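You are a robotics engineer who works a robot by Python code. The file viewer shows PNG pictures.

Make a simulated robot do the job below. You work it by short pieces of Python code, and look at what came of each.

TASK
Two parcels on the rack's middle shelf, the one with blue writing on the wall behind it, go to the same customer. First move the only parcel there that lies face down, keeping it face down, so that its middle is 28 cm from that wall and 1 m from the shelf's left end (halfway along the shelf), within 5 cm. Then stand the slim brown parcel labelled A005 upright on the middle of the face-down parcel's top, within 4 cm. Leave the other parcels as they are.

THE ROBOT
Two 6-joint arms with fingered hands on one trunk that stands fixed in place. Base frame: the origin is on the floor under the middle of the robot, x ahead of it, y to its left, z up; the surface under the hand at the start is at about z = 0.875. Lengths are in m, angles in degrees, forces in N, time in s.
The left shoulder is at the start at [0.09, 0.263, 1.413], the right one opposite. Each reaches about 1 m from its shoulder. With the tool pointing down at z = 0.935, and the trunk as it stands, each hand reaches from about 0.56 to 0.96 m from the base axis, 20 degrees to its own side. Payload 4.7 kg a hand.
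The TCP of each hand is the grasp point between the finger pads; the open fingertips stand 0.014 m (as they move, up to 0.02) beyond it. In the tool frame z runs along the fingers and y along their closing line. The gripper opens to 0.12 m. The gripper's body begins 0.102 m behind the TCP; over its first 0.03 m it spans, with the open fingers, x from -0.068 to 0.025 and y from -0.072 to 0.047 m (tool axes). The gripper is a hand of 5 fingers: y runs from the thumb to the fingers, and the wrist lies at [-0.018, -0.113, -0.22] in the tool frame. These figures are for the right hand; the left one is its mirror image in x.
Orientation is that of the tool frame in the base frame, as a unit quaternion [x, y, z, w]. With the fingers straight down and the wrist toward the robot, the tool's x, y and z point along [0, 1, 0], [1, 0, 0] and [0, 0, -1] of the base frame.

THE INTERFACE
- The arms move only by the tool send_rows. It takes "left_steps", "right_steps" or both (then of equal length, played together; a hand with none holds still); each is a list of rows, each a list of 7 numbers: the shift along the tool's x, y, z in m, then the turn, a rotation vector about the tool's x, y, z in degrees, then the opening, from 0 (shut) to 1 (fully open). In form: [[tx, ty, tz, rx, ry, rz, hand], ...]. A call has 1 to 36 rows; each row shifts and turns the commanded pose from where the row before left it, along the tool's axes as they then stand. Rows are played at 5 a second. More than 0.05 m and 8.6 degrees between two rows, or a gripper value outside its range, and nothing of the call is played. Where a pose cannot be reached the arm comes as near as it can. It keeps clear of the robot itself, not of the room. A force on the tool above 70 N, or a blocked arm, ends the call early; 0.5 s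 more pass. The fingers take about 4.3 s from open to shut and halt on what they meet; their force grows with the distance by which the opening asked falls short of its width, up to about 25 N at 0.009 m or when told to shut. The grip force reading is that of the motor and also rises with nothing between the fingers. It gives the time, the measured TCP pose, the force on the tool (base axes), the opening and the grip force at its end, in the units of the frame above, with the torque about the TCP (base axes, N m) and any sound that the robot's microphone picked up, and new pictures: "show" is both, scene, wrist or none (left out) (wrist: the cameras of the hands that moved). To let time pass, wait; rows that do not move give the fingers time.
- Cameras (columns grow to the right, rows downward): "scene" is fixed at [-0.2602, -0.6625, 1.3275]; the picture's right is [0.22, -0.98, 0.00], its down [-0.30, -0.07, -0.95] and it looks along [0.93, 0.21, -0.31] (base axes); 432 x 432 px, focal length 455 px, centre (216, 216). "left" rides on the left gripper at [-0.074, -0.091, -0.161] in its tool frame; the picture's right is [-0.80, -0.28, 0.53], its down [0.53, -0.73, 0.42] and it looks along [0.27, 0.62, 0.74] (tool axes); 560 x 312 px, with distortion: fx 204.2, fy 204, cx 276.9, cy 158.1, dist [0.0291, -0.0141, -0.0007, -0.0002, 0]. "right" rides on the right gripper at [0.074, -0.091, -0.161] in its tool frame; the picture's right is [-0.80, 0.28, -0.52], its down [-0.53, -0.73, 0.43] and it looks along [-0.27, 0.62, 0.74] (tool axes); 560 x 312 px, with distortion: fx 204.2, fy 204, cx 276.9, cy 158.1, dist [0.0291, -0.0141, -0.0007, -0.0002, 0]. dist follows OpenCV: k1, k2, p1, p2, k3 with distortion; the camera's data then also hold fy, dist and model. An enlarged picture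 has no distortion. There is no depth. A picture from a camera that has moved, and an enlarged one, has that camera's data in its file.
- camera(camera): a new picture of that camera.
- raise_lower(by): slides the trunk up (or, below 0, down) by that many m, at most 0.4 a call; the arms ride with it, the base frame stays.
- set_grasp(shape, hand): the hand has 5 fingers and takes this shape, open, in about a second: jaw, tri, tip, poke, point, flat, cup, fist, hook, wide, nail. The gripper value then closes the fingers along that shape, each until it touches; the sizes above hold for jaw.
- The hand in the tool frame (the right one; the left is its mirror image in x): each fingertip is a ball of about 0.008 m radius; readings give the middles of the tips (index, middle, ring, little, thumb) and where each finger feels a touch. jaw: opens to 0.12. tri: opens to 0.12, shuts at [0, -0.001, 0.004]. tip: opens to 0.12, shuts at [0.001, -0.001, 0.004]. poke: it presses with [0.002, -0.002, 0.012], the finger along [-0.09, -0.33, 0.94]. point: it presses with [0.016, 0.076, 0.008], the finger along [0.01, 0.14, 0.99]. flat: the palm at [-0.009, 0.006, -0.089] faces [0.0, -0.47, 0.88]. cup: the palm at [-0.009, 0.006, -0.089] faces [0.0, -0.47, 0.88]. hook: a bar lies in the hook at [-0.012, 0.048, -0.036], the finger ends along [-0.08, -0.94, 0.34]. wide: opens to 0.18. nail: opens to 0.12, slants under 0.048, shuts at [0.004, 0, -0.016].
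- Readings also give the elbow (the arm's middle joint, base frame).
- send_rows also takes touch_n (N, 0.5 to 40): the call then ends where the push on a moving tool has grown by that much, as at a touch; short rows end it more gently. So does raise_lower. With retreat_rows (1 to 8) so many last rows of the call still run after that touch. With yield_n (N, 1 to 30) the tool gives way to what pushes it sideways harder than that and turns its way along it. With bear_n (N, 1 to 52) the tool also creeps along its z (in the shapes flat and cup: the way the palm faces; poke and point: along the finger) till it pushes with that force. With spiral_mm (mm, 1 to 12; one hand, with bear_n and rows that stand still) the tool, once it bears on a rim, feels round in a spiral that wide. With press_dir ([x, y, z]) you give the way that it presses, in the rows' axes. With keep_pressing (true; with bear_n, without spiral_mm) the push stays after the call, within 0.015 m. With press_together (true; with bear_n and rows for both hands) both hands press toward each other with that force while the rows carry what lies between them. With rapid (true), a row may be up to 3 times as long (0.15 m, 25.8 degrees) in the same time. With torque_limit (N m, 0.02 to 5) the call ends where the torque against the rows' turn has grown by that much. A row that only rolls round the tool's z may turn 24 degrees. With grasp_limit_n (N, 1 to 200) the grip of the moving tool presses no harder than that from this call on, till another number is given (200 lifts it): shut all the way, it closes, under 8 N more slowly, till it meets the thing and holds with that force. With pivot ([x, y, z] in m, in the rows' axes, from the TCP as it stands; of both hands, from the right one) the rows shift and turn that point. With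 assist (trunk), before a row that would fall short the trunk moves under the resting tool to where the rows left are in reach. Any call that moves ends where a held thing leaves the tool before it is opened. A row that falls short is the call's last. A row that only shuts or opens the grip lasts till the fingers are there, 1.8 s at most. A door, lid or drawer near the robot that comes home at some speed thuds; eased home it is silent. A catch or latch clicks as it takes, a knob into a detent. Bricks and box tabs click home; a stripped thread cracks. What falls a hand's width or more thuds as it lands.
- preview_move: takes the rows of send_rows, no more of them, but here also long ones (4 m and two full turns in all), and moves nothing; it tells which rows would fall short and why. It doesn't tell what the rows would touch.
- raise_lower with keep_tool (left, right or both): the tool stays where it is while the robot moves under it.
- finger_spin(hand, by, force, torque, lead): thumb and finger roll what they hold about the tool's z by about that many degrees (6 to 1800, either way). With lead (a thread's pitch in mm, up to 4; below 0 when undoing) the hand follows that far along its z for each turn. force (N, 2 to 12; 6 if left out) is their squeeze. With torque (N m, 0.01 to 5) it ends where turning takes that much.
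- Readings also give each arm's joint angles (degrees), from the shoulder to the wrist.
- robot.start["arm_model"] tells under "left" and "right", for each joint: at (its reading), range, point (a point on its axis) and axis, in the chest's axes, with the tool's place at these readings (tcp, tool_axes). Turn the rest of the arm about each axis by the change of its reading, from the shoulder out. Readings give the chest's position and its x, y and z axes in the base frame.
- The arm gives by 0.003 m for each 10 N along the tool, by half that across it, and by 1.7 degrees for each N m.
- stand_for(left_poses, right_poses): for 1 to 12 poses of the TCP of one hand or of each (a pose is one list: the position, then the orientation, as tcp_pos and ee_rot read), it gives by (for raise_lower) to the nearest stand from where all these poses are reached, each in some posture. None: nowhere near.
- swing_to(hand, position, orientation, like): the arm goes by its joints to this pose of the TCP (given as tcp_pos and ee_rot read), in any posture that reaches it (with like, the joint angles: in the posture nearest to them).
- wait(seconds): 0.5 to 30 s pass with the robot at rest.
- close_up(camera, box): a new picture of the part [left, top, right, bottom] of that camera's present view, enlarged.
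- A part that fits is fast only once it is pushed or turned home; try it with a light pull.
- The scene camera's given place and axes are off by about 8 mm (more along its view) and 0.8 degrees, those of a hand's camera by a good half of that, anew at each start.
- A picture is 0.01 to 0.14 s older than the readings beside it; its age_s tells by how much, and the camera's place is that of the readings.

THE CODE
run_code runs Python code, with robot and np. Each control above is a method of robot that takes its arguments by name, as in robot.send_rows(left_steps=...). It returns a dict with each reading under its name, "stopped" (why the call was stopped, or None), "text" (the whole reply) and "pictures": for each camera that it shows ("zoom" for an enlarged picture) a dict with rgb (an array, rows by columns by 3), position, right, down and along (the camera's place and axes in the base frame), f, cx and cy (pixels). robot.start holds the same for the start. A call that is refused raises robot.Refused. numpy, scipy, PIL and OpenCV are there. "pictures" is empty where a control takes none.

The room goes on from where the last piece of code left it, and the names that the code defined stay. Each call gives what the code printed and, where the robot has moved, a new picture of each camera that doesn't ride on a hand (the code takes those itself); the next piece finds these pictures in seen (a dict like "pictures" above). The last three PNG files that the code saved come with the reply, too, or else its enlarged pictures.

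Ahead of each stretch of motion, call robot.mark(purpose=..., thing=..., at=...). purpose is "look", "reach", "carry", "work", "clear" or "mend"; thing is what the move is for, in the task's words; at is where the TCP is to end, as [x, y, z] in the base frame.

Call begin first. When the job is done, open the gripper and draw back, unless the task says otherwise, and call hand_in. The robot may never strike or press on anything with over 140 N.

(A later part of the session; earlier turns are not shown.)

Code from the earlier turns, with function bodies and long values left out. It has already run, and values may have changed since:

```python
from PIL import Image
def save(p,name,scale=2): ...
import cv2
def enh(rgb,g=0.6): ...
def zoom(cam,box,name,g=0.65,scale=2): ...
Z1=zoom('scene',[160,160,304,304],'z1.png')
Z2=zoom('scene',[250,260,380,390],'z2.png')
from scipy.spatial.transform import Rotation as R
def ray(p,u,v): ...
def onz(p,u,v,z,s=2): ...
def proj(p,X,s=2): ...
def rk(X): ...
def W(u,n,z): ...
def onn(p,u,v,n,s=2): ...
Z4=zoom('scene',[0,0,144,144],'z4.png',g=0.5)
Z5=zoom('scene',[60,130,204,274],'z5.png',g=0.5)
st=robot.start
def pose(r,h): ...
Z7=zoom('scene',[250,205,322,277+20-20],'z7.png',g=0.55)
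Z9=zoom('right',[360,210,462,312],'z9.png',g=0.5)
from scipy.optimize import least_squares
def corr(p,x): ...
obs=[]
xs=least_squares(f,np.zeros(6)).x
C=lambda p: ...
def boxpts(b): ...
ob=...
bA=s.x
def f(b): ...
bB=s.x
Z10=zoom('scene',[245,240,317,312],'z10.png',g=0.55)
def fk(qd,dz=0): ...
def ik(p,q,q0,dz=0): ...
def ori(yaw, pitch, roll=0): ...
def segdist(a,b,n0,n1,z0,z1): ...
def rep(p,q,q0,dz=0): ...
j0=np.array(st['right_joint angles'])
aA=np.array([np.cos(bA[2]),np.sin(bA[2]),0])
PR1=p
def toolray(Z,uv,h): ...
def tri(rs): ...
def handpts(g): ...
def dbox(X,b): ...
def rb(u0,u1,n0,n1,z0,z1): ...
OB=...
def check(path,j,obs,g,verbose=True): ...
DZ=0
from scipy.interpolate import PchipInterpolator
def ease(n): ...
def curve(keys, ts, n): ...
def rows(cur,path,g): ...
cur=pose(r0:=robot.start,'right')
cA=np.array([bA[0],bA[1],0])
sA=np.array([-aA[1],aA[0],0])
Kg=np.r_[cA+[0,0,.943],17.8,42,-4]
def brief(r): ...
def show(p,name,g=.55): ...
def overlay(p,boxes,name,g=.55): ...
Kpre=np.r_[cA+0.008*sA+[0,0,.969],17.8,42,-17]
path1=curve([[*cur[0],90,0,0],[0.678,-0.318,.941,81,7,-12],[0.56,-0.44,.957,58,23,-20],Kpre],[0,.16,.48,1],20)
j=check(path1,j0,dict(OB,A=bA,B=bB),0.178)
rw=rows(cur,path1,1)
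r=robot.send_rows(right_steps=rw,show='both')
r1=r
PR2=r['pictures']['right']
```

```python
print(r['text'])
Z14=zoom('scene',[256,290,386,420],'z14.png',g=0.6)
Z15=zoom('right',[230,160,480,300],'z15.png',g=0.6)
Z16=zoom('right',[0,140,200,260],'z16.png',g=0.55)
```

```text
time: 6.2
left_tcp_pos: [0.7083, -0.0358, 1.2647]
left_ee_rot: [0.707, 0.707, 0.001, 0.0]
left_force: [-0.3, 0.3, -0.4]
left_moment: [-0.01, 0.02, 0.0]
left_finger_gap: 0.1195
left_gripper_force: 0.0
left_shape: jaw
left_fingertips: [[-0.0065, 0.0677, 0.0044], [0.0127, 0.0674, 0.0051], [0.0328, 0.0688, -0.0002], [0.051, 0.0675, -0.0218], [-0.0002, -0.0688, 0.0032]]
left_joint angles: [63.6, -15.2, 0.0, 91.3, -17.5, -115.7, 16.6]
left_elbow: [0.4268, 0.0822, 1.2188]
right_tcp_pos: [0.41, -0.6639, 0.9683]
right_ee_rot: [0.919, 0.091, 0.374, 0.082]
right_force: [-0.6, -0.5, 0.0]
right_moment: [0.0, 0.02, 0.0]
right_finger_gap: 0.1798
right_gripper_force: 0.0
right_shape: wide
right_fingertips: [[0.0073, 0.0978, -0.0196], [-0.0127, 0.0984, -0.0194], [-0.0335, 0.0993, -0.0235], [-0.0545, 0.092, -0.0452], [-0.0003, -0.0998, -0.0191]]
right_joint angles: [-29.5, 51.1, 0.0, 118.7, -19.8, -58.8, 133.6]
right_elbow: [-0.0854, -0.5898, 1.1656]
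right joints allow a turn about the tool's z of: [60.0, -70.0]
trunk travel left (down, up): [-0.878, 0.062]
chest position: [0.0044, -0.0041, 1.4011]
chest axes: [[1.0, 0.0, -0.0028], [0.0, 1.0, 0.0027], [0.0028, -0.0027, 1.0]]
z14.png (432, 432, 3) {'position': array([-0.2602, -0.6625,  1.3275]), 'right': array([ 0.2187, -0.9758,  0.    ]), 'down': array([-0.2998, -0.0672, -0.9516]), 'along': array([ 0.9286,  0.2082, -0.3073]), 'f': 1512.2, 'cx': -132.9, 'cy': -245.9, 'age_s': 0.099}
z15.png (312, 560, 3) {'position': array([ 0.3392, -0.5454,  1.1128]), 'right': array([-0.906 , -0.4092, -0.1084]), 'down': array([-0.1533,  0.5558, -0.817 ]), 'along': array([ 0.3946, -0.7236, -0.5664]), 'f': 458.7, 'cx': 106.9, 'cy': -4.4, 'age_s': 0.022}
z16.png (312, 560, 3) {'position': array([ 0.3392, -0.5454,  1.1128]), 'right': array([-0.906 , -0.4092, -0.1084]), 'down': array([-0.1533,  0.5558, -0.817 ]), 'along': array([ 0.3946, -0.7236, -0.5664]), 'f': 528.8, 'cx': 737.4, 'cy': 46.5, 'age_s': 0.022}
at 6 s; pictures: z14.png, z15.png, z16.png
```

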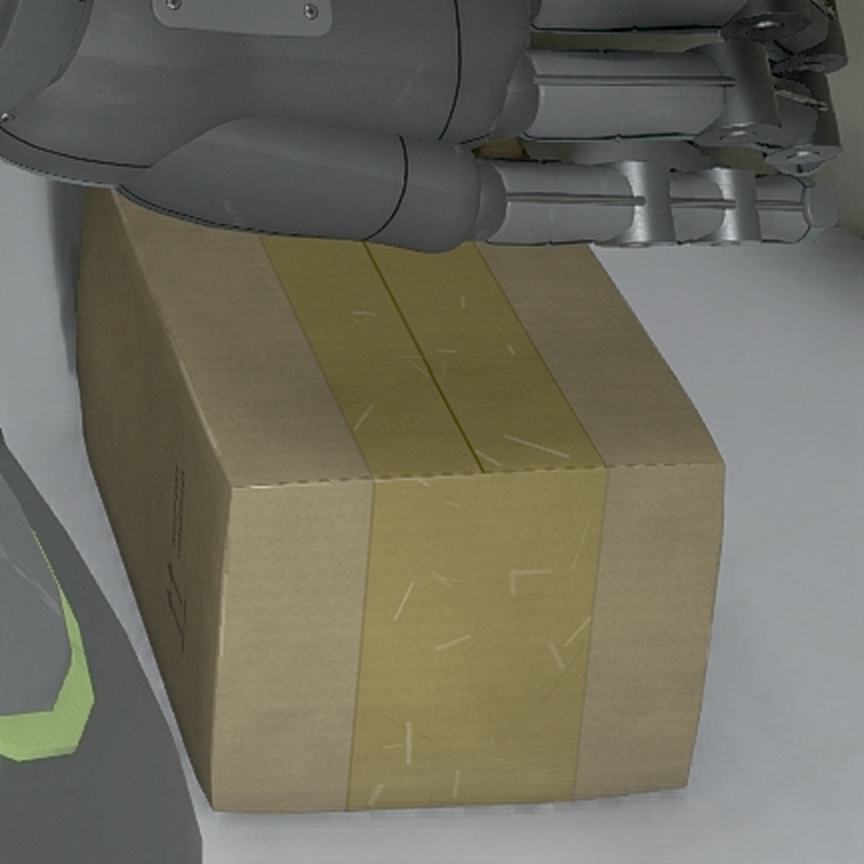

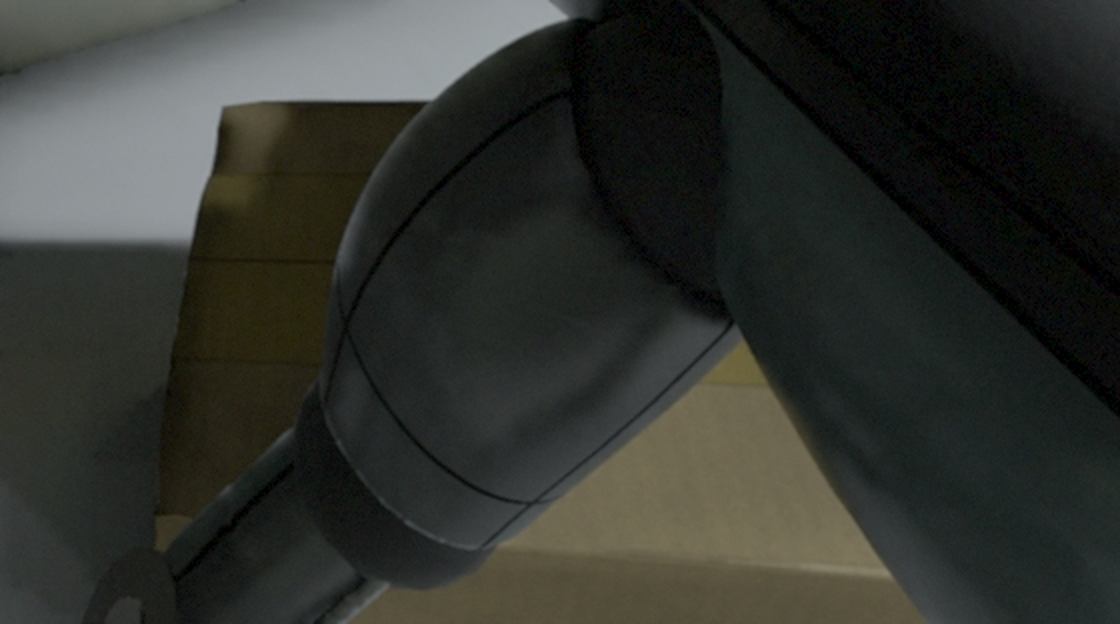

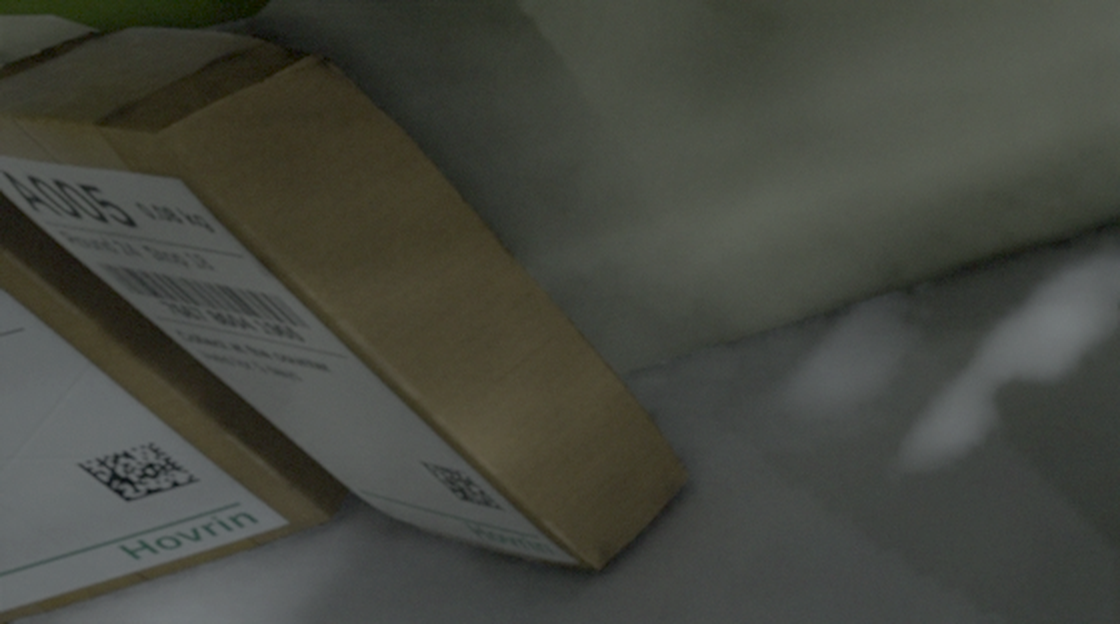

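```python
def hcorr(p,x):
    # x in the camera's own axes
    B=np.c_[p['right'],p['down'],p['along']]
    return corr(p,np.r_[B@x[:3],B@x[3:6]])
p1,q1=pose(r1,'right')
for t in r1['right_fingertips'][:3]: print(proj(PR2,p1+q1.apply(t)))
obA=[('s',Z14,(-1,1,0),(213,810)),('s',Z14,(-1,-1,0),(690,787)),('s',Z14,(1,1,0),(88,458)),('s',Z14,(-1,1,1),(231,487)),('s',Z14,(-1,-1,1),(725,461)),('h',Z15,(1,-1,1),(221,106)),('h',Z15,(1,1,1),(155,517))]
obB=[('s',Z10,(-1,1,0),(304,555)),('s',Z10,(-1,-1,0),(466,558)),('s',Z7,(-1,1,1),(277,224)),('s',Z7,(-1,-1,1),(447,230)),('h',Z16,(-1,1,0),(597,571)),('h',Z16,(-1,-1,0),(688,480)),('h',Z16,(-1,1,1),(155,133)),('h',Z16,(-1,-1,1),(320,53)),('s',Z10,(1,1,0),(283,400)),('h',Z16,(1,1,0),(375,512))]
def f(x):
    xs_,xh,z0,a,b=x[:6],x[6:12],x[12],x[13:19],x[19:25]; a0=np.r_[x[25:28],a[3:]]
    r=[]
    for Z,X,uv in obs: r+=list((proj(corr(Z,xs_),X)-uv)/3)
    for bb,oo in [(a,obA),(b,obB),(a0,[('s',Z2,k,uv) for k,uv in ob])]:
        B=boxpts(np.r_[bb,z0])
        for c,Z,k,uv in oo:
            w=np.array([6,6.]) 
            if bb is b and k==(1,1,0): w=np.array([8,100]) if c=='s' else np.array([20,10])
            r+=list((proj(corr(Z,xs_) if c=='s' else hcorr(Z,xh),B[k])-uv)/w)
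    for t,uv in zip(r1['right_fingertips'][:3],[(610,246),(637,266),(665,280)]): r+=list((proj(hcorr(PR2,xh),p1+q1.apply(t))-uv)/2)
    # T234 corner and C760 corner
    X=onz(corr(Z10,xs_),255,328,z0)
    r+=list((proj(hcorr(Z16,xh),X)-(332,520))/6)+list((proj(hcorr(Z9,xh),X)-(558,561))/6)
    X=onz(corr(Z1,xs_),190,463,z0); r+=list((proj(hcorr(PR1,xh),X)-(636,306))/3)
    return np.r_[r,xs_[:3]/0.006,xs_[3:]/0.01,xh[:3]/0.004,xh[3:]/0.007,(z0-.875)/0.004]
s=least_squares(f,np.r_[xs,np.zeros(6),.875,bA,bB,bA[:3]]); x=s.x
print(x[:6],x[6:12],x[12]); print('A',x[13:19],np.degrees(x[15]),'A before',x[25:28]); print('B',x[19:25],np.degrees(x[21])); print(s.fun.round(1))
xs=x[:6]; xh=x[6:12]; z0=x[12]; bA1=np.r_[x[13:19],z0]; bB1=np.r_[x[19:25],z0]
Hc=lambda p:hcorr(p,xh)
print('wall',[rk(onz(Hc(PR2),*q,z0)) for q in [(230,424),(400,374),(600,308),(1075,167)]])
overlay(Hc(PR2),[bA1,bB1],'r.png'); overlay(C(Z14),[bA1],'s.png'); overlay(Hc(Z16),[bB1],'t.png')
for t in r1['right_fingertips']: print(p1+q1.apply(t),proj(C(Z14),p1+q1.apply(t)))
```

```text
[607.6512 243.4979]
[633.2418 262.2966]
[663.7673 277.1306]
[ 0.0021 -0.0007  0.0064 -0.0068  0.0065 -0.0001] [ 0.003  -0.001   0.0053  0.007  -0.0129 -0.0046] 0.8746551354674998
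A [ 0.3467 -0.6783  0.3197  0.1346  0.1025  0.082 ] 18.317728573878895 A before [ 0.4186 -0.6729  0.316 ]
B [ 0.69   -0.5929  0.1607  0.0879  0.0287  0.1452] 9.206352453415692
[ 0.7  0.8 -0.   0.9  0.2  0.1  0.2 -0.2 -0.7  0.1 -0.3 -0.9  0.1 -0.7
  0.1 -0.2 -0.7  0.7 -0.1  1.4 -0.8 -0.2 -1.4 -4.4  0.7 -0.   0.3 -0.5
  0.9 -1.   0.9 -0.   0.3  0.2 -0.3  0.5  0.8  0.2  0.1 -0.1 -0.3  0.
 -0.2 -0.1 -0.5  0.3  0.3  0.  -0.1 -0.5  0.1  0.  -0.3  0.7 -0.7 -0.5
 -0.1 -1.1  0.5 -0.3 -0.  -0.8  0.2  1.6  0.5  0.9 -0.3  0.3 -0.7 -0.1
  1.   0.6  0.4  0.1 -0.6 -0.4 -1.3 -0.2  0.4 -0.1  1.1 -0.7  0.7 -0.
  0.7 -0.2  1.3  1.  -1.8 -0.7 -0.1]
wall [array([0.0494, 0.9497, 0.8747]), array([-0.0879,  0.9474,  0.8747]), array([-0.2917,  0.9559,  0.8747]), array([-1.0286,  0.9496,  0.8747])]
[ 0.4117 -0.7555  1.0085] [742.6879 -16.1709]
[ 0.3979 -0.7606  0.995 ] [765.2169  66.2689]
[ 0.3804 -0.7659  0.9841] [791.8907 148.9806]
[ 0.3496 -0.7619  0.9837] [786.9521 220.0251]
[ 0.3858 -0.5656  0.9597] [-86.4526 129.6794]
at 6 s; pictures: r.png, s.png, t.png
```

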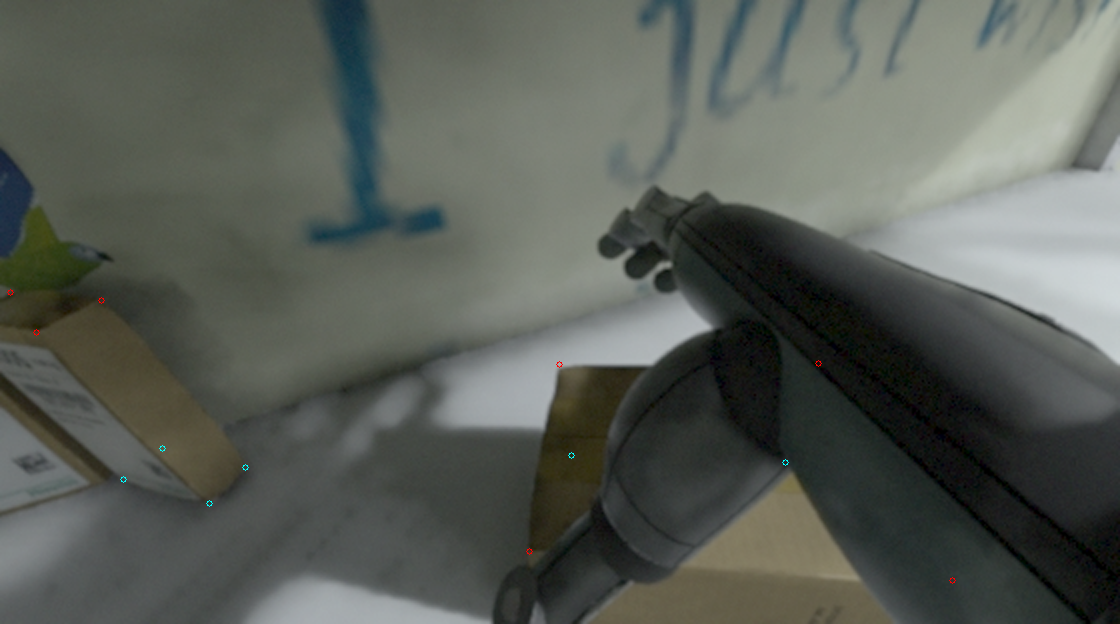

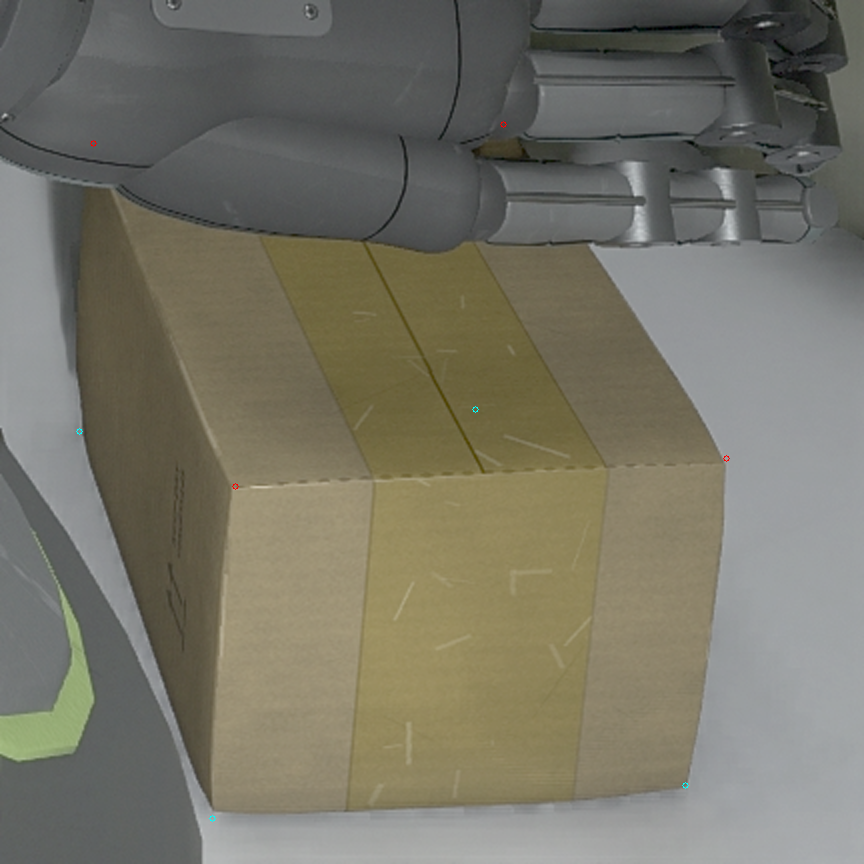

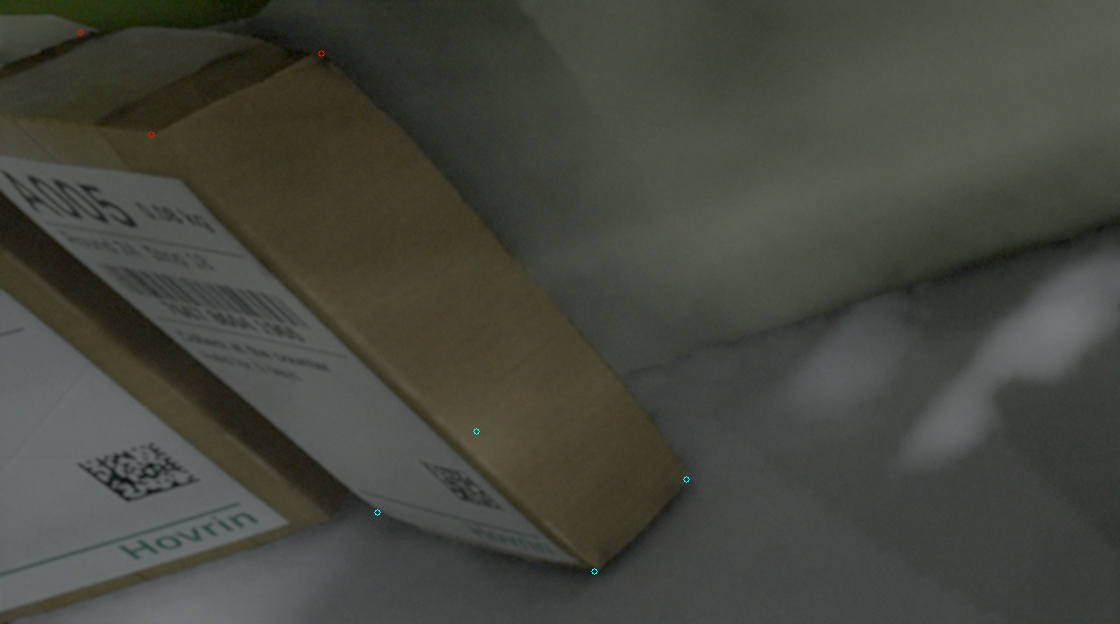

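```python
cA=np.array([bA1[0],bA1[1],0]); aA=np.array([np.cos(bA1[2]),np.sin(bA1[2]),0]); sA=np.array([-aA[1],aA[0],0])
Kg=np.r_[cA+0.004*aA+[0,0,.942],18.3,40,-4]
Kmid=np.r_[cA+0.016*aA+0.003*sA+[0,0,.961],18.3,41,-12]
path2=curve([Kpre,Kmid,Kg],[0,.6,1],8)
j=check(path2,np.array(r1['right_joint angles']),dict(OB,A=bA1,B=bB1),0.178)
j=check([path2[-1]],j,dict(OB,A=bA1,B=bB1),0.12)
cmd=path1[-1]
rw=rows(cmd,path2,1)
print(robot.preview_move(right_steps=rw)['text'])
```

```text
0 [-0.185  0.756  0.969] [-31.  52. 119. -19. -59. 135.] A-thumb 0.023
1 [-0.195  0.748  0.968] [-33.  54. 120. -19. -57. 136.] beam-cam 0.047; A-pip 0.025
2 [-0.205  0.739  0.966] [-35.  55. 120. -19. -56. 139.] beam-cam 0.045; A-pip 0.022
3 [-0.215  0.732  0.963] [-38.  57. 120. -19. -53. 141.] beam-cam 0.043; A-pip 0.018
4 [-0.221  0.728  0.959] [-39.  59. 119. -18. -50. 142.] beam-fore 0.043; A-pip 0.015
5 [-0.226  0.726  0.952] [-41.  61. 117. -16. -46. 143.] beam-fore 0.037; A-pip 0.012
6 [-0.23   0.726  0.946] [-41.  62. 116. -14. -42. 143.] beam-fore 0.032; board-fore 0.045; A-pip 0.011
7 [-0.231  0.727  0.942] [-41.  63. 114. -12. -40. 143.] beam-fore 0.029; board-fore 0.042; A-pip 0.012
0 [-0.231  0.727  0.942] [-41.  63. 114. -12. -40. 143.] beam-fore 0.029; board-fore 0.042; shelf-tip 0.040; A-pip -0.004
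max step 0.013919848859964105 2.8640640768111236
every row is in reach
right fingertips at the last pose, as now bent (base frame): [[0.369, -0.771, 0.967], [0.355, -0.776, 0.954], [0.338, -0.782, 0.944], [0.307, -0.784, 0.947], [0.31, -0.583, 0.952]]
at 6 s; pictures: scene
```

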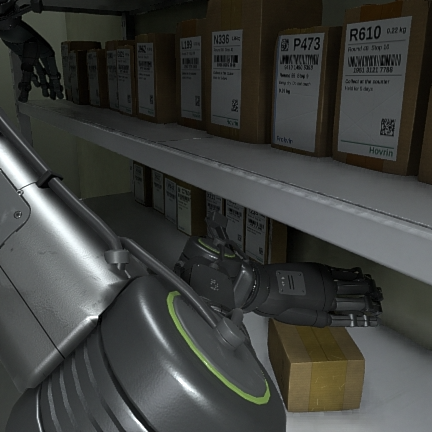

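```python
print((cmd[1].inv()*q1).as_rotvec(degrees=True),p1-cmd[0])
print([path2[-1][0]+path2[-1][1].apply(t) for t in r1['right_fingertips']])
robot.mark(purpose='reach',thing='the face-down parcel',at=list(map(float,Kg[:3])))
rw=rows(cmd,path2,[1,1,1,1,.96,.92,.88,.85])
r=robot.send_rows(right_steps=rw,show='both',grasp_limit_n=16); brief(r); r2=r; cmd=path2[-1]
overlay(Hc(r['pictures']['right']),[bA1,bB1],'r.png'); overlay(C(r['pictures']['scene']),[bA1,bB1],'s.png')
```

```text
[-0.0714  0.3215 -0.0639] [-0.0005  0.0013 -0.0007]
[array([ 0.3699, -0.7719,  0.9669]), array([ 0.3556, -0.7773,  0.9539]), array([ 0.3382, -0.7837,  0.9437]), array([ 0.3072, -0.7847,  0.9464]), array([ 0.3112, -0.5837,  0.9511])]
max step 0.013919848859964105 2.8640640768111236
t 8.4 stopped None tcp [ 0.3497 -0.6758  0.9434] [-0.2306  0.7251  0.9434] F [0.1, 0.7, -0.4] M [-0.02, -0.01, -0.01] gap 0.1588 grip 0.1
joints [-41.2, 62.2, 0.0, 114.8, -13.0, -40.4, 143.0] elbow [-0.5288  0.3581  1.2578] chest [0.0041, -0.0043, 1.4011] left [0.7083, -0.0357, 1.2647] [-0.1, -0.5, -0.2]
tips [[0.0073, 0.0833, -0.0061], [-0.0128, 0.0849, -0.0061], [-0.0331, 0.0859, -0.0103], [-0.051, 0.0852, -0.0375], [-0.0003, -0.0874, -0.0086]]
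at 8 s; pictures: scene, r.png, s.png
```

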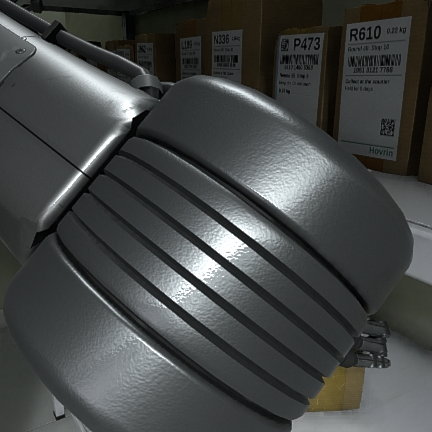

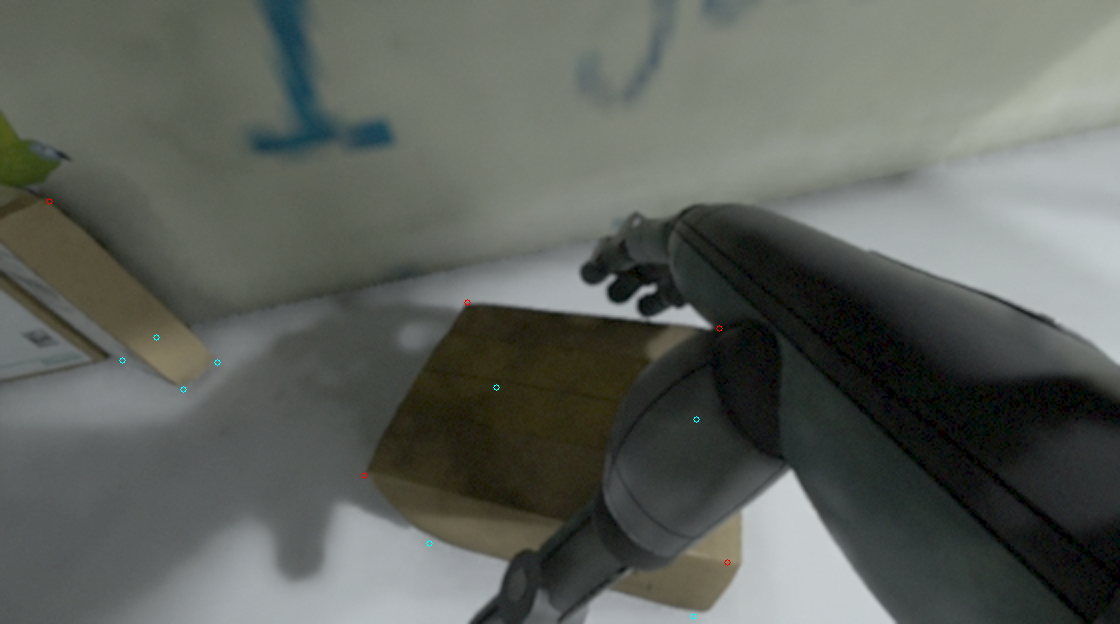

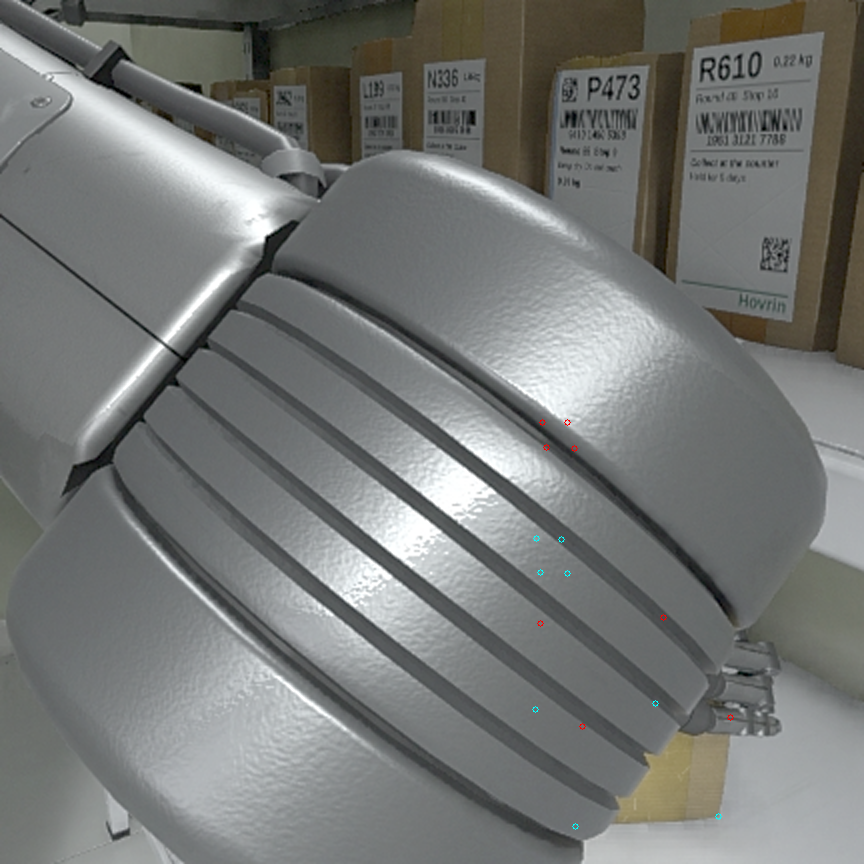

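```python
r=robot.send_rows(right_steps=[[0,0,0,0,0,0,0.0]],show='wrist',grasp_limit_n=16); brief(r); r3=r
overlay(Hc(r['pictures']['right']),[bA1,bB1],'r.png')
p,q=pose(r,'right'); print([p+q.apply(t) for t in r['right_fingertips']])
```

```text
t 11.2 stopped None tcp [ 0.3495 -0.6762  0.9439] [-0.231   0.7253  0.9439] F [-1.8, -0.1, 2.4] M [-0.28, -0.03, -0.02] gap 0.1133 grip 16.2
joints [-41.2, 62.0, 0.0, 114.8, -13.4, -40.6, 143.0] elbow [-0.5308  0.3579  1.2599] chest [0.0034, -0.0039, 1.4018] left [0.7088, -0.035, 1.2653] [0.6, -0.5, 0.2]
tips [[0.008, 0.0598, 0.0053], [-0.0132, 0.0559, 0.0053], [-0.0331, 0.0563, -0.0004], [-0.0518, 0.0817, -0.0331], [0.002, -0.066, 0.0029]]
right_touch: [[0.0045, 0.052, -0.0097], [-0.0133, 0.0502, 0.0042], [-0.0315, 0.0501, -0.0005], [-0.05, 0.0536, -0.0537], [0.0004, -0.052, -0.0223]]
[array([ 0.3747, -0.7311,  0.9487]), array([ 0.3583, -0.7325,  0.9348]), array([ 0.3404, -0.7384,  0.9264]), array([ 0.3129, -0.7716,  0.9408]), array([ 0.3351, -0.6119,  0.9389])]
at 11 s; pictures: scene, r.png
```

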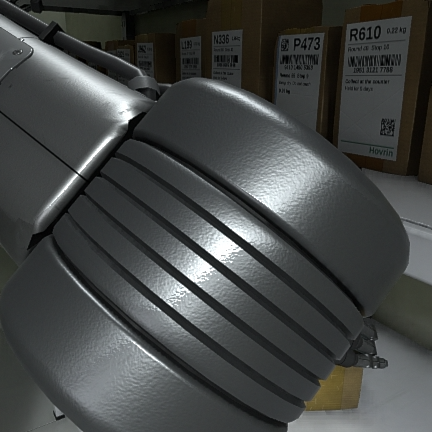

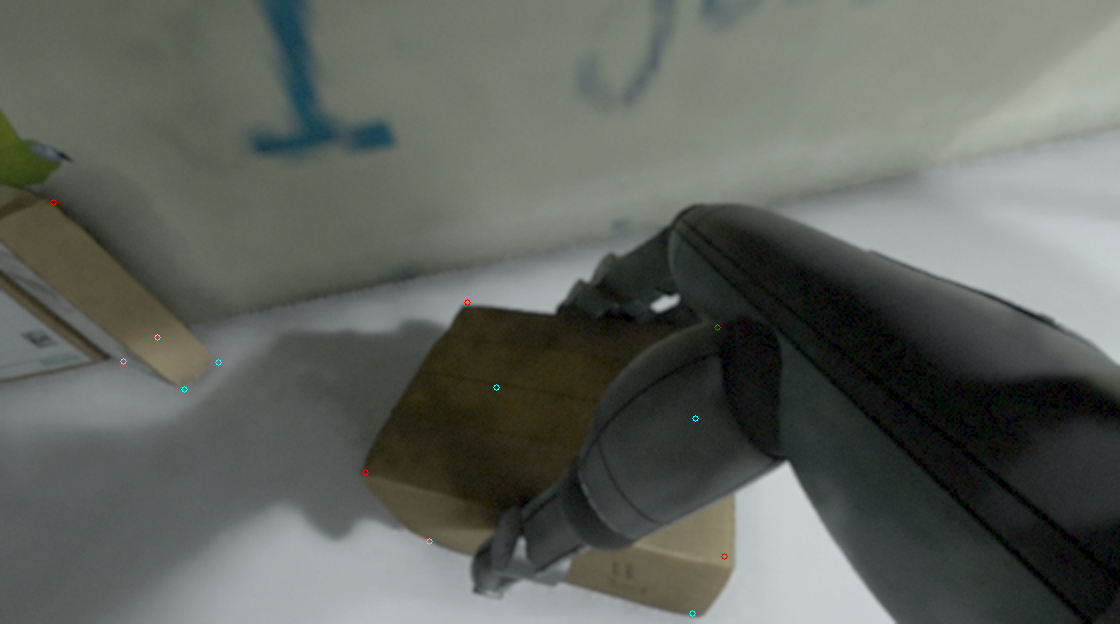

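```python
tA=W(-0.05,0.666,0); d=tA-cA
Kup=Kg+np.r_[0.10*d+[0,0,.010],0,0,0]
Km=Kg+np.r_[0.55*d+[0,0,.018],-2,0,0]
Kend=Kg+np.r_[d+[0,0,.011],-3.3,0,0]
path3=curve([Kg,Kup,Km,Kend],[0,.16,.57,1],12)
j=check(path3,np.array(r3['right_joint angles']),dict(OB,B=bB1),0.115)
rw=rows(cmd,path3,0)
print(robot.preview_move(right_steps=rw)['text'])
```

```text
0 [-0.227  0.725  0.945] [-41.  63. 115. -12. -41. 143.] beam-fore 0.028; board-fore 0.041; shelf-tip 0.042
1 [-0.221  0.723  0.949] [-41.  63. 116. -11. -42. 142.] beam-fore 0.026; board-fore 0.039; shelf-tip 0.046
2 [-0.21   0.72   0.953] [-40.  62. 118. -10. -44. 140.] beam-fore 0.027; board-fore 0.041
3 [-0.192  0.714  0.956] [-38.  60. 120.  -9. -48. 137.] beam-fore 0.031; board-fore 0.046
4 [-0.169  0.707  0.958] [-36.  57. 123.  -8. -52. 132.] beam-cam 0.031; board-cam 0.048
5 [-0.144  0.699  0.96 ] [-33.  53. 126.  -7. -57. 127.] beam-cam 0.029; board-cam 0.047
6 [-0.121  0.691  0.96 ] [-30.  48. 128.  -7. -62. 122.] beam-cam 0.028; board-cam 0.046
7 [-0.1    0.685  0.959] [-27.  44. 129.  -8. -65. 118.] beam-cam 0.029; board-cam 0.047
8 [-0.081  0.679  0.958] [-25.  39. 130.  -9. -67. 114.] beam-cam 0.030; board-cam 0.048
9 [-0.065  0.674  0.956] [-23.  36. 130. -11. -69. 111.] beam-cam 0.032
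10 [-0.053  0.67   0.954] [-22.  33. 130. -12. -70. 108.] beam-cam 0.034
11 [-0.046  0.668  0.953] [-21.  31. 130. -12. -71. 107.] beam-cam 0.035
max step 0.02645600428034169 0.7190872938564788
every row is in reach
right fingertips at the last pose, as now bent (base frame): [[0.461, -0.56, 0.958], [0.444, -0.561, 0.945], [0.426, -0.566, 0.936], [0.397, -0.598, 0.95], [0.428, -0.439, 0.949]]
at 11 s; pictures: scene
```

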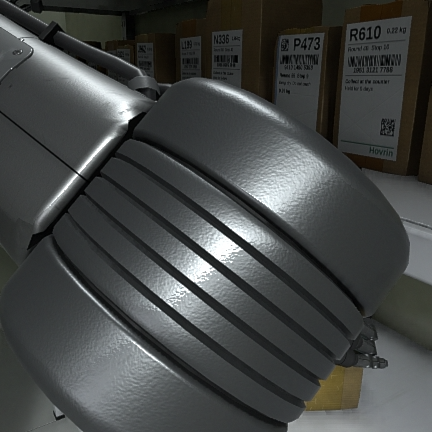

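```python
Kup=Kg+np.r_[0.04*d+[0,0,.011],0,0,0]
path3=curve([Kg,Kup,Km,Kend],[0,.14,.57,1],13)
rw=rows(cmd,path3,0)
robot.mark(purpose='carry',thing='the face-down parcel',at=list(map(float,Kg[:3]+d)))
r=robot.send_rows(right_steps=rw,show='both'); brief(r); r4=r; cmd=path3[-1]
bT=bA1.copy(); bT[:2]=tA[:2]; bT[2]=np.radians(15); bT[6]+=0.011
overlay(Hc(r['pictures']['right']),[bT,bB1],'r.png'); overlay(C(r['pictures']['scene']),[bT,bB1],'s.png')
```

```text
max step 0.02865512340314821 0.6393089848820959
t 14.4 stopped None tcp [ 0.439  -0.5029  0.9553] [-0.0452  0.666   0.9553] F [-0.3, 0.4, -3.3] M [0.04, 0.01, 0.0] gap 0.1072 grip 16.1
joints [-21.5, 30.8, 0.0, 130.7, -12.6, -70.3, 107.1] elbow [-0.3801  0.2968  1.0545] chest [0.004, -0.0038, 1.4024] left [0.709, -0.0354, 1.2653] [0.6, 0.0, 0.3]
tips [[0.0072, 0.0602, 0.006], [-0.0127, 0.0567, 0.0044], [-0.0334, 0.0578, 0.0004], [-0.0522, 0.0834, -0.0356], [-0.0001, -0.0639, 0.0046]]
right_touch: [[0.0074, 0.0519, -0.0068], [-0.0127, 0.0513, 0.0053], [-0.0329, 0.051, -0.0005], -, [0.0004, -0.0511, -0.0217]]
at 14 s; pictures: scene, r.png, s.png
```

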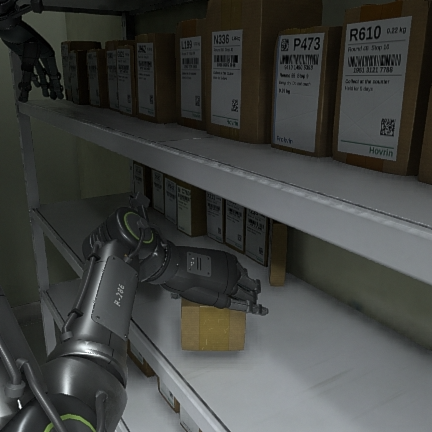

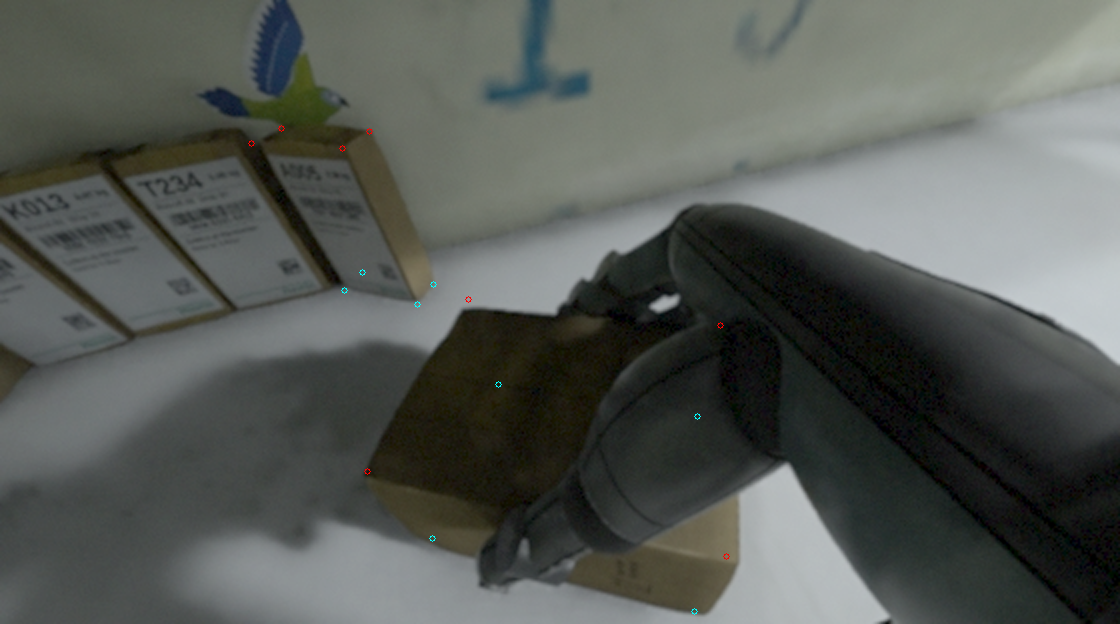

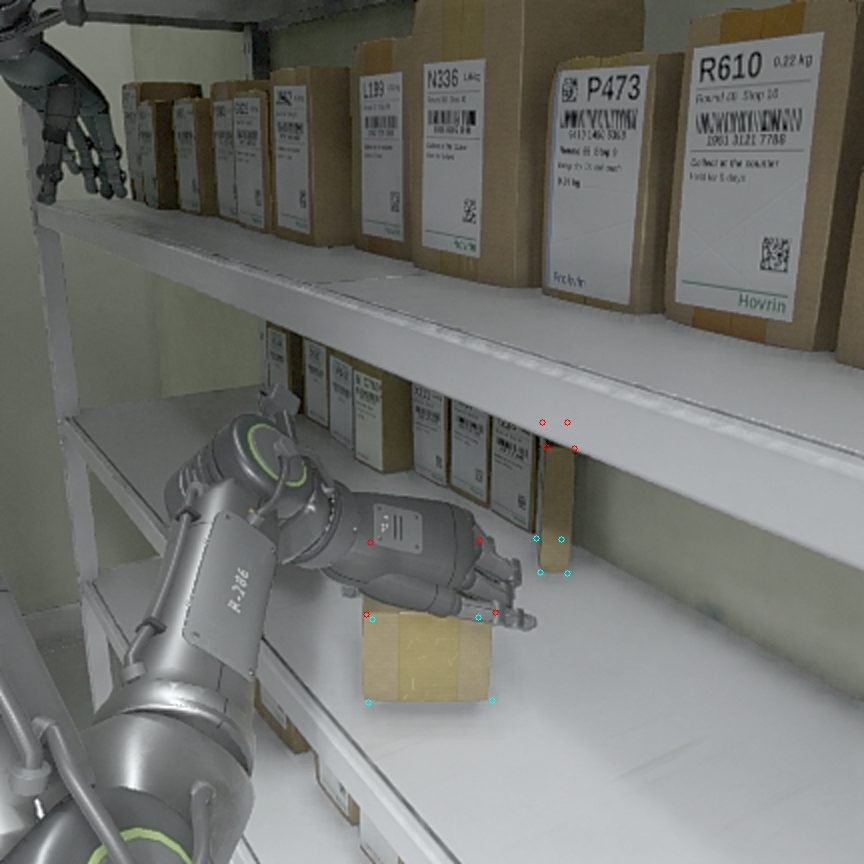

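```python
PR3=r2['pictures']['right']; PR4=r4['pictures']['right']
def rr(p,uv): return ray(p,uv[0]/2,uv[1]/2)
for nme,a in [('I foot right',[(443,218),(392,130),(589,82)]),('I foot left',[(306,235),(249,142),(484,95)]),('beak',[(113,260),(72,160),(349,106)])]:
    X,e=tri([rr(Hc(p),uv) for p,uv in zip([PR2,PR3,PR4],a)]); print(nme,rk(X),e)
Sx=C(r4['pictures']['scene'])
print('left end',[rk(onz(Sx,*q,z0)) for q in [(82,409),(160,398),(258,384)]])
print('wall line',[rk(onz(Hc(PR4),*q,z0)) for q in [(430,248),(600,208),(900,137)]])
Z17=zoom('right',[80,55,260,160],'z17.png',g=0.5)
Z18=zoom('scene',[20,150,164,294],'z18.png',g=0.5)
```

```text
I foot right [-0.1623  0.954   1.005 ] [0.0016, 0.0014, 0.0002]
I foot left [-0.0669  0.9517  1.0139] [0.0006, 0.0017, 0.0011]
beak [0.0418 0.9503 1.0244] [0.0005, 0.0003, 0.0002]
left end [array([0.9386, 0.5828, 0.8747]), array([0.9363, 0.717 , 0.8747]), array([0.9344, 0.9031, 0.8747])]
wall line [array([0.0252, 0.9602, 0.8747]), array([-0.1697,  0.9573,  0.8747]), array([-0.5499,  0.949 ,  0.8747])]
z17.png (312, 560, 3) {'position': array([ 0.3706, -0.416 ,  1.1219]), 'right': array([-0.8684, -0.4841, -0.1068]), 'down': array([-0.2787,  0.6549, -0.7024]), 'along': array([ 0.4101, -0.5802, -0.7037]), 'f': 609.9, 'cx': 594.6, 'cy': 305.8, 'age_s': 0.042}
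z18.png (432, 432, 3) {'position': array([-0.2602, -0.6625,  1.3275]), 'right': array([ 0.2187, -0.9758,  0.    ]), 'down': array([-0.2998, -0.0672, -0.9516]), 'along': array([ 0.9286,  0.2082, -0.3073]), 'f': 1365.2, 'cx': 588.0, 'cy': 198.0, 'age_s': 0.053}
at 14 s; pictures: z17.png, z18.png
```

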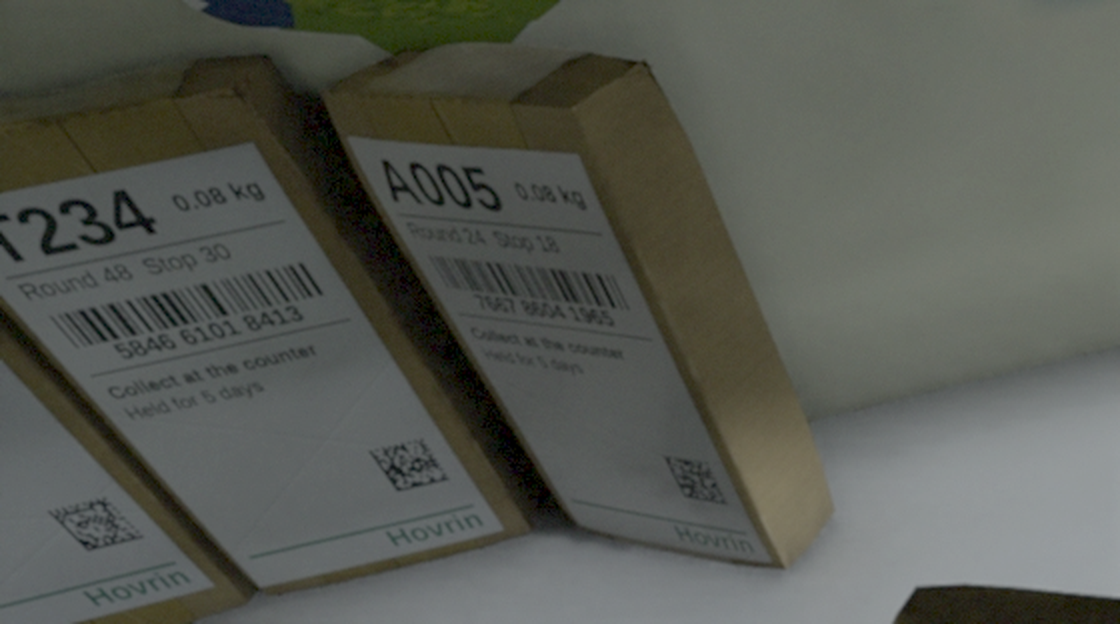

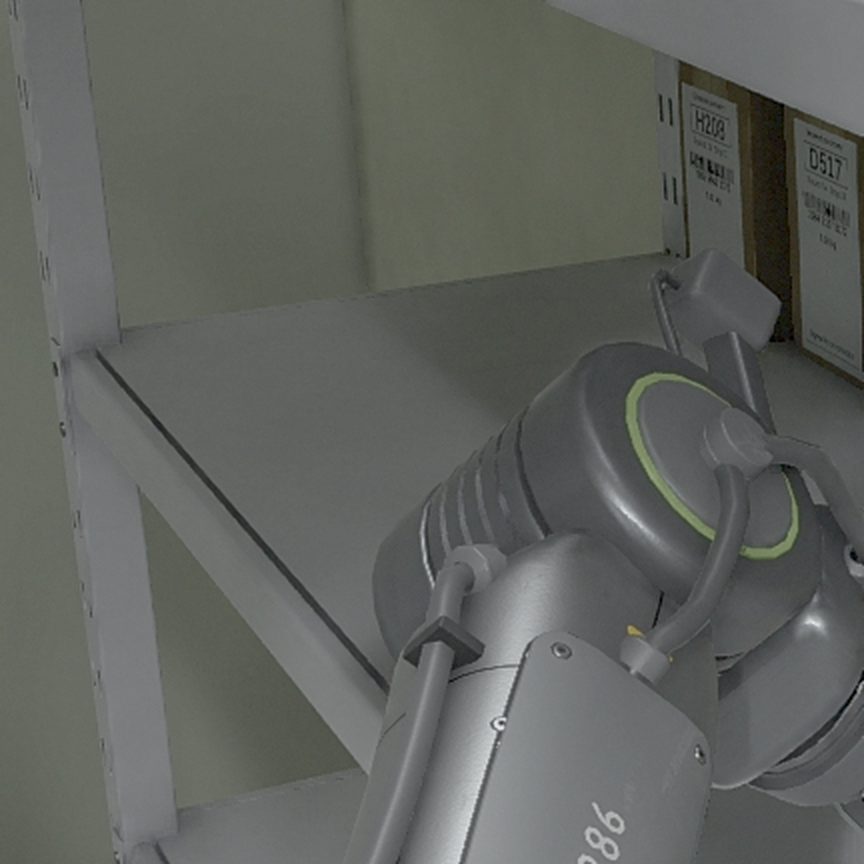

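```python
sh=W(-0.003,0.001,0)
path4=[(cmd[0]+sh*min(1,i/2)+[0,0,-0.004*i],cmd[1]) for i in range(1,5)]
rw=rows(cmd,path4,0)
r=robot.send_rows(right_steps=rw,touch_n=2.5,show='wrist'); brief(r); r5=r
```

```text
max step 0.004301162633521338 0.0
t 15.8 stopped stopped in row 4 (right hand): the force on the tool changed by as much as was asked; the commanded pose now lies on the row's line, as far along as the tool got tcp [ 0.4374 -0.5068  0.9441] [-0.0491  0.6677  0.9441] F [0.3, 1.1, -1.8] M [-0.06, -0.04, -0.01] gap 0.1073 grip 16.6
joints [-22.2, 30.2, 0.0, 129.1, -13.7, -67.9, 107.1] elbow [-0.3821  0.2916  1.0532] chest [0.0041, -0.0039, 1.4023] left [0.7088, -0.0359, 1.2636] [-0.7, -0.2, -1.3]
tips [[0.0072, 0.0602, 0.006], [-0.0127, 0.0567, 0.0044], [-0.0321, 0.0578, 0.0013], [-0.0524, 0.0855, -0.0371], [-0.0001, -0.0639, 0.0046]]
right_touch: [[0.0065, 0.0523, -0.0072], [-0.0136, 0.0507, 0.0054], [-0.0317, 0.0523, -0.0001], -, [0.0, -0.0508, -0.0228]]
stopped in row 4 (right hand): the force on the tool changed by as much as was asked; the commanded pose now lies on the row's line, as far along as the tool got
at 16 s; pictures: scene
```

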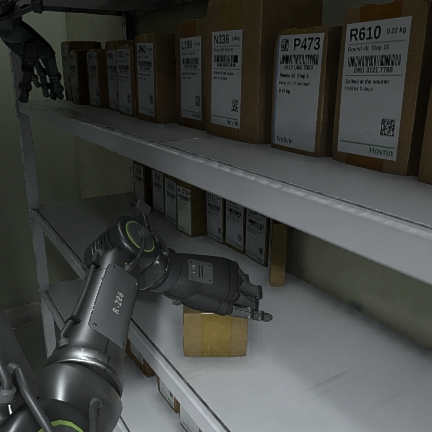

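```python
obB2=obB+[('h',Z17,(-1,1,0),(784,568)),('h',Z17,(-1,-1,0),(834,512)),('h',Z17,(1,1,0),(575,526)),('h',Z17,(-1,1,1),(573,106)),('h',Z17,(-1,-1,1),(647,62)),('h',Z17,(1,1,1),(324,91))]
def f(x):
    xs_,xh,z0,a,b=x[:6],x[6:12],x[12],x[13:19],x[19:25]
    r=[]
    for Z,X,uv in obs: r+=list((proj(corr(Z,xs_),X)-uv)/3)
    for bb,oo in [(a,obA[:2]+obA[3:]+[('h',PR3,(1,-1,1),(468,305)),('h',PR3,(1,1,1),(364,474)),('h',PR3,(-1,1,1),(741,566)),('h',PR3,(-1,1,0),(707,611))]),(b,obB2)]:
        B=boxpts(np.r_[bb,z0])
        for c,Z,k,uv in oo:
            w=np.array([5,5.]) 
            if bb is b and k==(1,1,0) and Z is not Z17: w=np.array([8,100]) if c=='s' else np.array([20,10])
            r+=list((proj(corr(Z,xs_) if c=='s' else hcorr(Z,xh),B[k])-uv)/w)
    for t,uv in zip(r1['right_fingertips'][:3],[(610,246),(637,266),(665,280)]): r+=list((proj(hcorr(PR2,xh),p1+q1.apply(t))-uv)/2)
    X=onz(corr(Z10,xs_),255,328,z0)
    r+=list((proj(hcorr(Z16,xh),X)-(332,520))/6)+list((proj(hcorr(Z9,xh),X)-(558,561))/6)+list((proj(hcorr(Z17,xh),X)-(528,534))/6)
    X=onz(corr(Z1,xs_),190,463,z0); r+=list((proj(hcorr(PR1,xh),X)-(636,306))/3)
    return np.r_[r,xs_[:3]/0.006,xs_[3:]/0.01,xh[:3]/0.004,xh[3:]/0.007,(z0-.875)/0.004]
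s=least_squares(f,np.r_[xs,xh,.875,bA1[:6],bB1[:6]]); x=s.x
print(x[:6],x[6:12],x[12]); print('A',x[13:19],np.degrees(x[15])); print('B',x[19:25],np.degrees(x[21])); print(np.abs(s.fun).max())
xs=x[:6]; xh=x[6:12]; z0=x[12]; bB1=np.r_[x[19:25],z0]
print('T234 corner',rk(onz(C(Z10),255,328,z0)),'B corners',[rk(v).round(3) for k,v in boxpts(bB1).items() if k[2]==0])
p5,q5=pose(r5,'right')
bT=np.r_[p5[:2]-0.006*aA[:2],np.radians(15),.14,.105,.085,z0]
def check(path,j,obs,g,held=None,thr=0.035):
    for i,(p,q) in enumerate(path):
        gi=g[i] if hasattr(g,'__len__') else g
        j,e=ik(p,q,j,DZ); _,_,pts=fk(j,DZ)
        fa=pts[5]-pts[4]; fa/=np.linalg.norm(fa); ha=q.apply([0,.602,.799]); ax=np.cross(fa,ha); ax/=np.linalg.norm(ax); e2=np.cross(ax,ha)
        Sx=[(n,p+q.apply(x),r) for n,x,r in handpts(gi)]+[('fore',pts[3]+(pts[5]-pts[3])*s,.04) for s in np.linspace(0,1,14)]+[('elbow',pts[3],.08)]
        Sx+=[('drum',pts[5]+sg*.045*ax+.03*(np.cos(t)*ha+np.sin(t)*e2),.008) for sg in(-1,1) for t in np.arange(12)*np.pi/6]+[('cable',pts[5]+sg*.054*ax,.009) for sg in (-1,1)]
        if held is not None: Sx+=[('held',p+q.apply(x),0) for x in held]
        out=[]
        for on,b in obs.items():
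            d,n=min((dbox(X,b)-r,n) for n,X,r in Sx)
            if d<thr: out.append('%s-%s %.3f'%(on,n,d))
        print(i,rk(p).round(3),np.delete(j,2).round(0),'; '.join(out))
    return j
OB={'upper':rb(-1.05,.95,.54,.95,1.19,1.23),'shelf':OB['shelf'],'wall':rb(-1.5,1.5,.95,1.2,0,2),'row':rb(.122,.9,.92,.95,.875,1.04)}
yB=np.degrees(bB1[2]); aB=np.array([np.cos(bB1[2]),np.sin(bB1[2]),0]); sB=np.array([-aB[1],aB[0],0]); cB=np.r_[bB1[:2],0]
gB=cB-(bB1[3]/2-0.028)*aB
j5=np.array(r5['right_joint angles'])
for pit,zz in [(50,.945),(55,.95),(60,.96),(65,.975),(70,.99)]:
    print(pit,zz)
    j=check([(gB+[0,0,zz],ori(yB,pit))],j5,dict(OB,A=bT,B=bB1),0.058)
    j=check([(np.r_[bT[:2],zz+.082+.012]-0.018*np.array([1,0,0]),ori(3,pit))],j,dict(OB,A=bT),0.03)
```

```text
[-0.0004 -0.0011  0.0004 -0.0063  0.0006 -0.0006] [-0.0009 -0.0016  0.0044  0.0015  0.0008 -0.0029] 0.8766509228229685
A [ 0.3459 -0.6777  0.3135  0.141   0.102   0.0787] 17.96300471502973
B [ 0.6834 -0.5944  0.1493  0.0819  0.0282  0.1437] 8.555735867680026
1.231135777038844
T234 corner [0.1204 0.9211 0.8767] B corners [array([0.022, 0.891, 0.877]), array([0.038, 0.868, 0.877]), array([0.087, 0.939, 0.877]), array([0.104, 0.917, 0.877])]
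50 0.945
0 [0.052 0.896 0.945] [  6.  35.  93.  -7. -54. 114.] shelf-tip 0.035; wall-tip 0.011; A-wrist 0.035; B-thumb 0.013
0 [-0.067  0.652  1.039] [-24.  37. 143. -15. -82. 123.] upper-cam -0.001
55 0.95
0 [0.052 0.896 0.95 ] [  4.  35.  93. -10. -49. 119.] wall-tip 0.011; A-wrist 0.027; B-thumb 0.013
0 [-0.067  0.652  1.044] [-26.  36. 142. -18. -75. 127.] upper-cam 0.008
60 0.96
0 [0.052 0.896 0.96 ] [  3.  35.  93. -13. -45. 125.] wall-tip 0.011; A-wrist 0.024; B-thumb 0.013
0 [-0.067  0.652  1.054] [-28.  35. 142. -22. -70. 132.] upper-cam 0.018
65 0.975
0 [0.052 0.896 0.975] [  2.  35.  94. -17. -42. 131.] wall-tip 0.011; A-wrist 0.025; B-thumb 0.013
0 [-0.067  0.652  1.069] [-29.  35. 142. -26. -66. 136.] upper-cam 0.027
70 0.99
0 [0.052 0.896 0.99 ] [  1.  35.  94. -22. -38. 138.] wall-tip 0.012; A-drum 0.025; B-tip 0.013
0 [-0.067  0.652  1.084] [-30.  35. 142. -30. -63. 141.] upper-palm 0.029
at 16 s; pictures: none, as the robot has not moved
```

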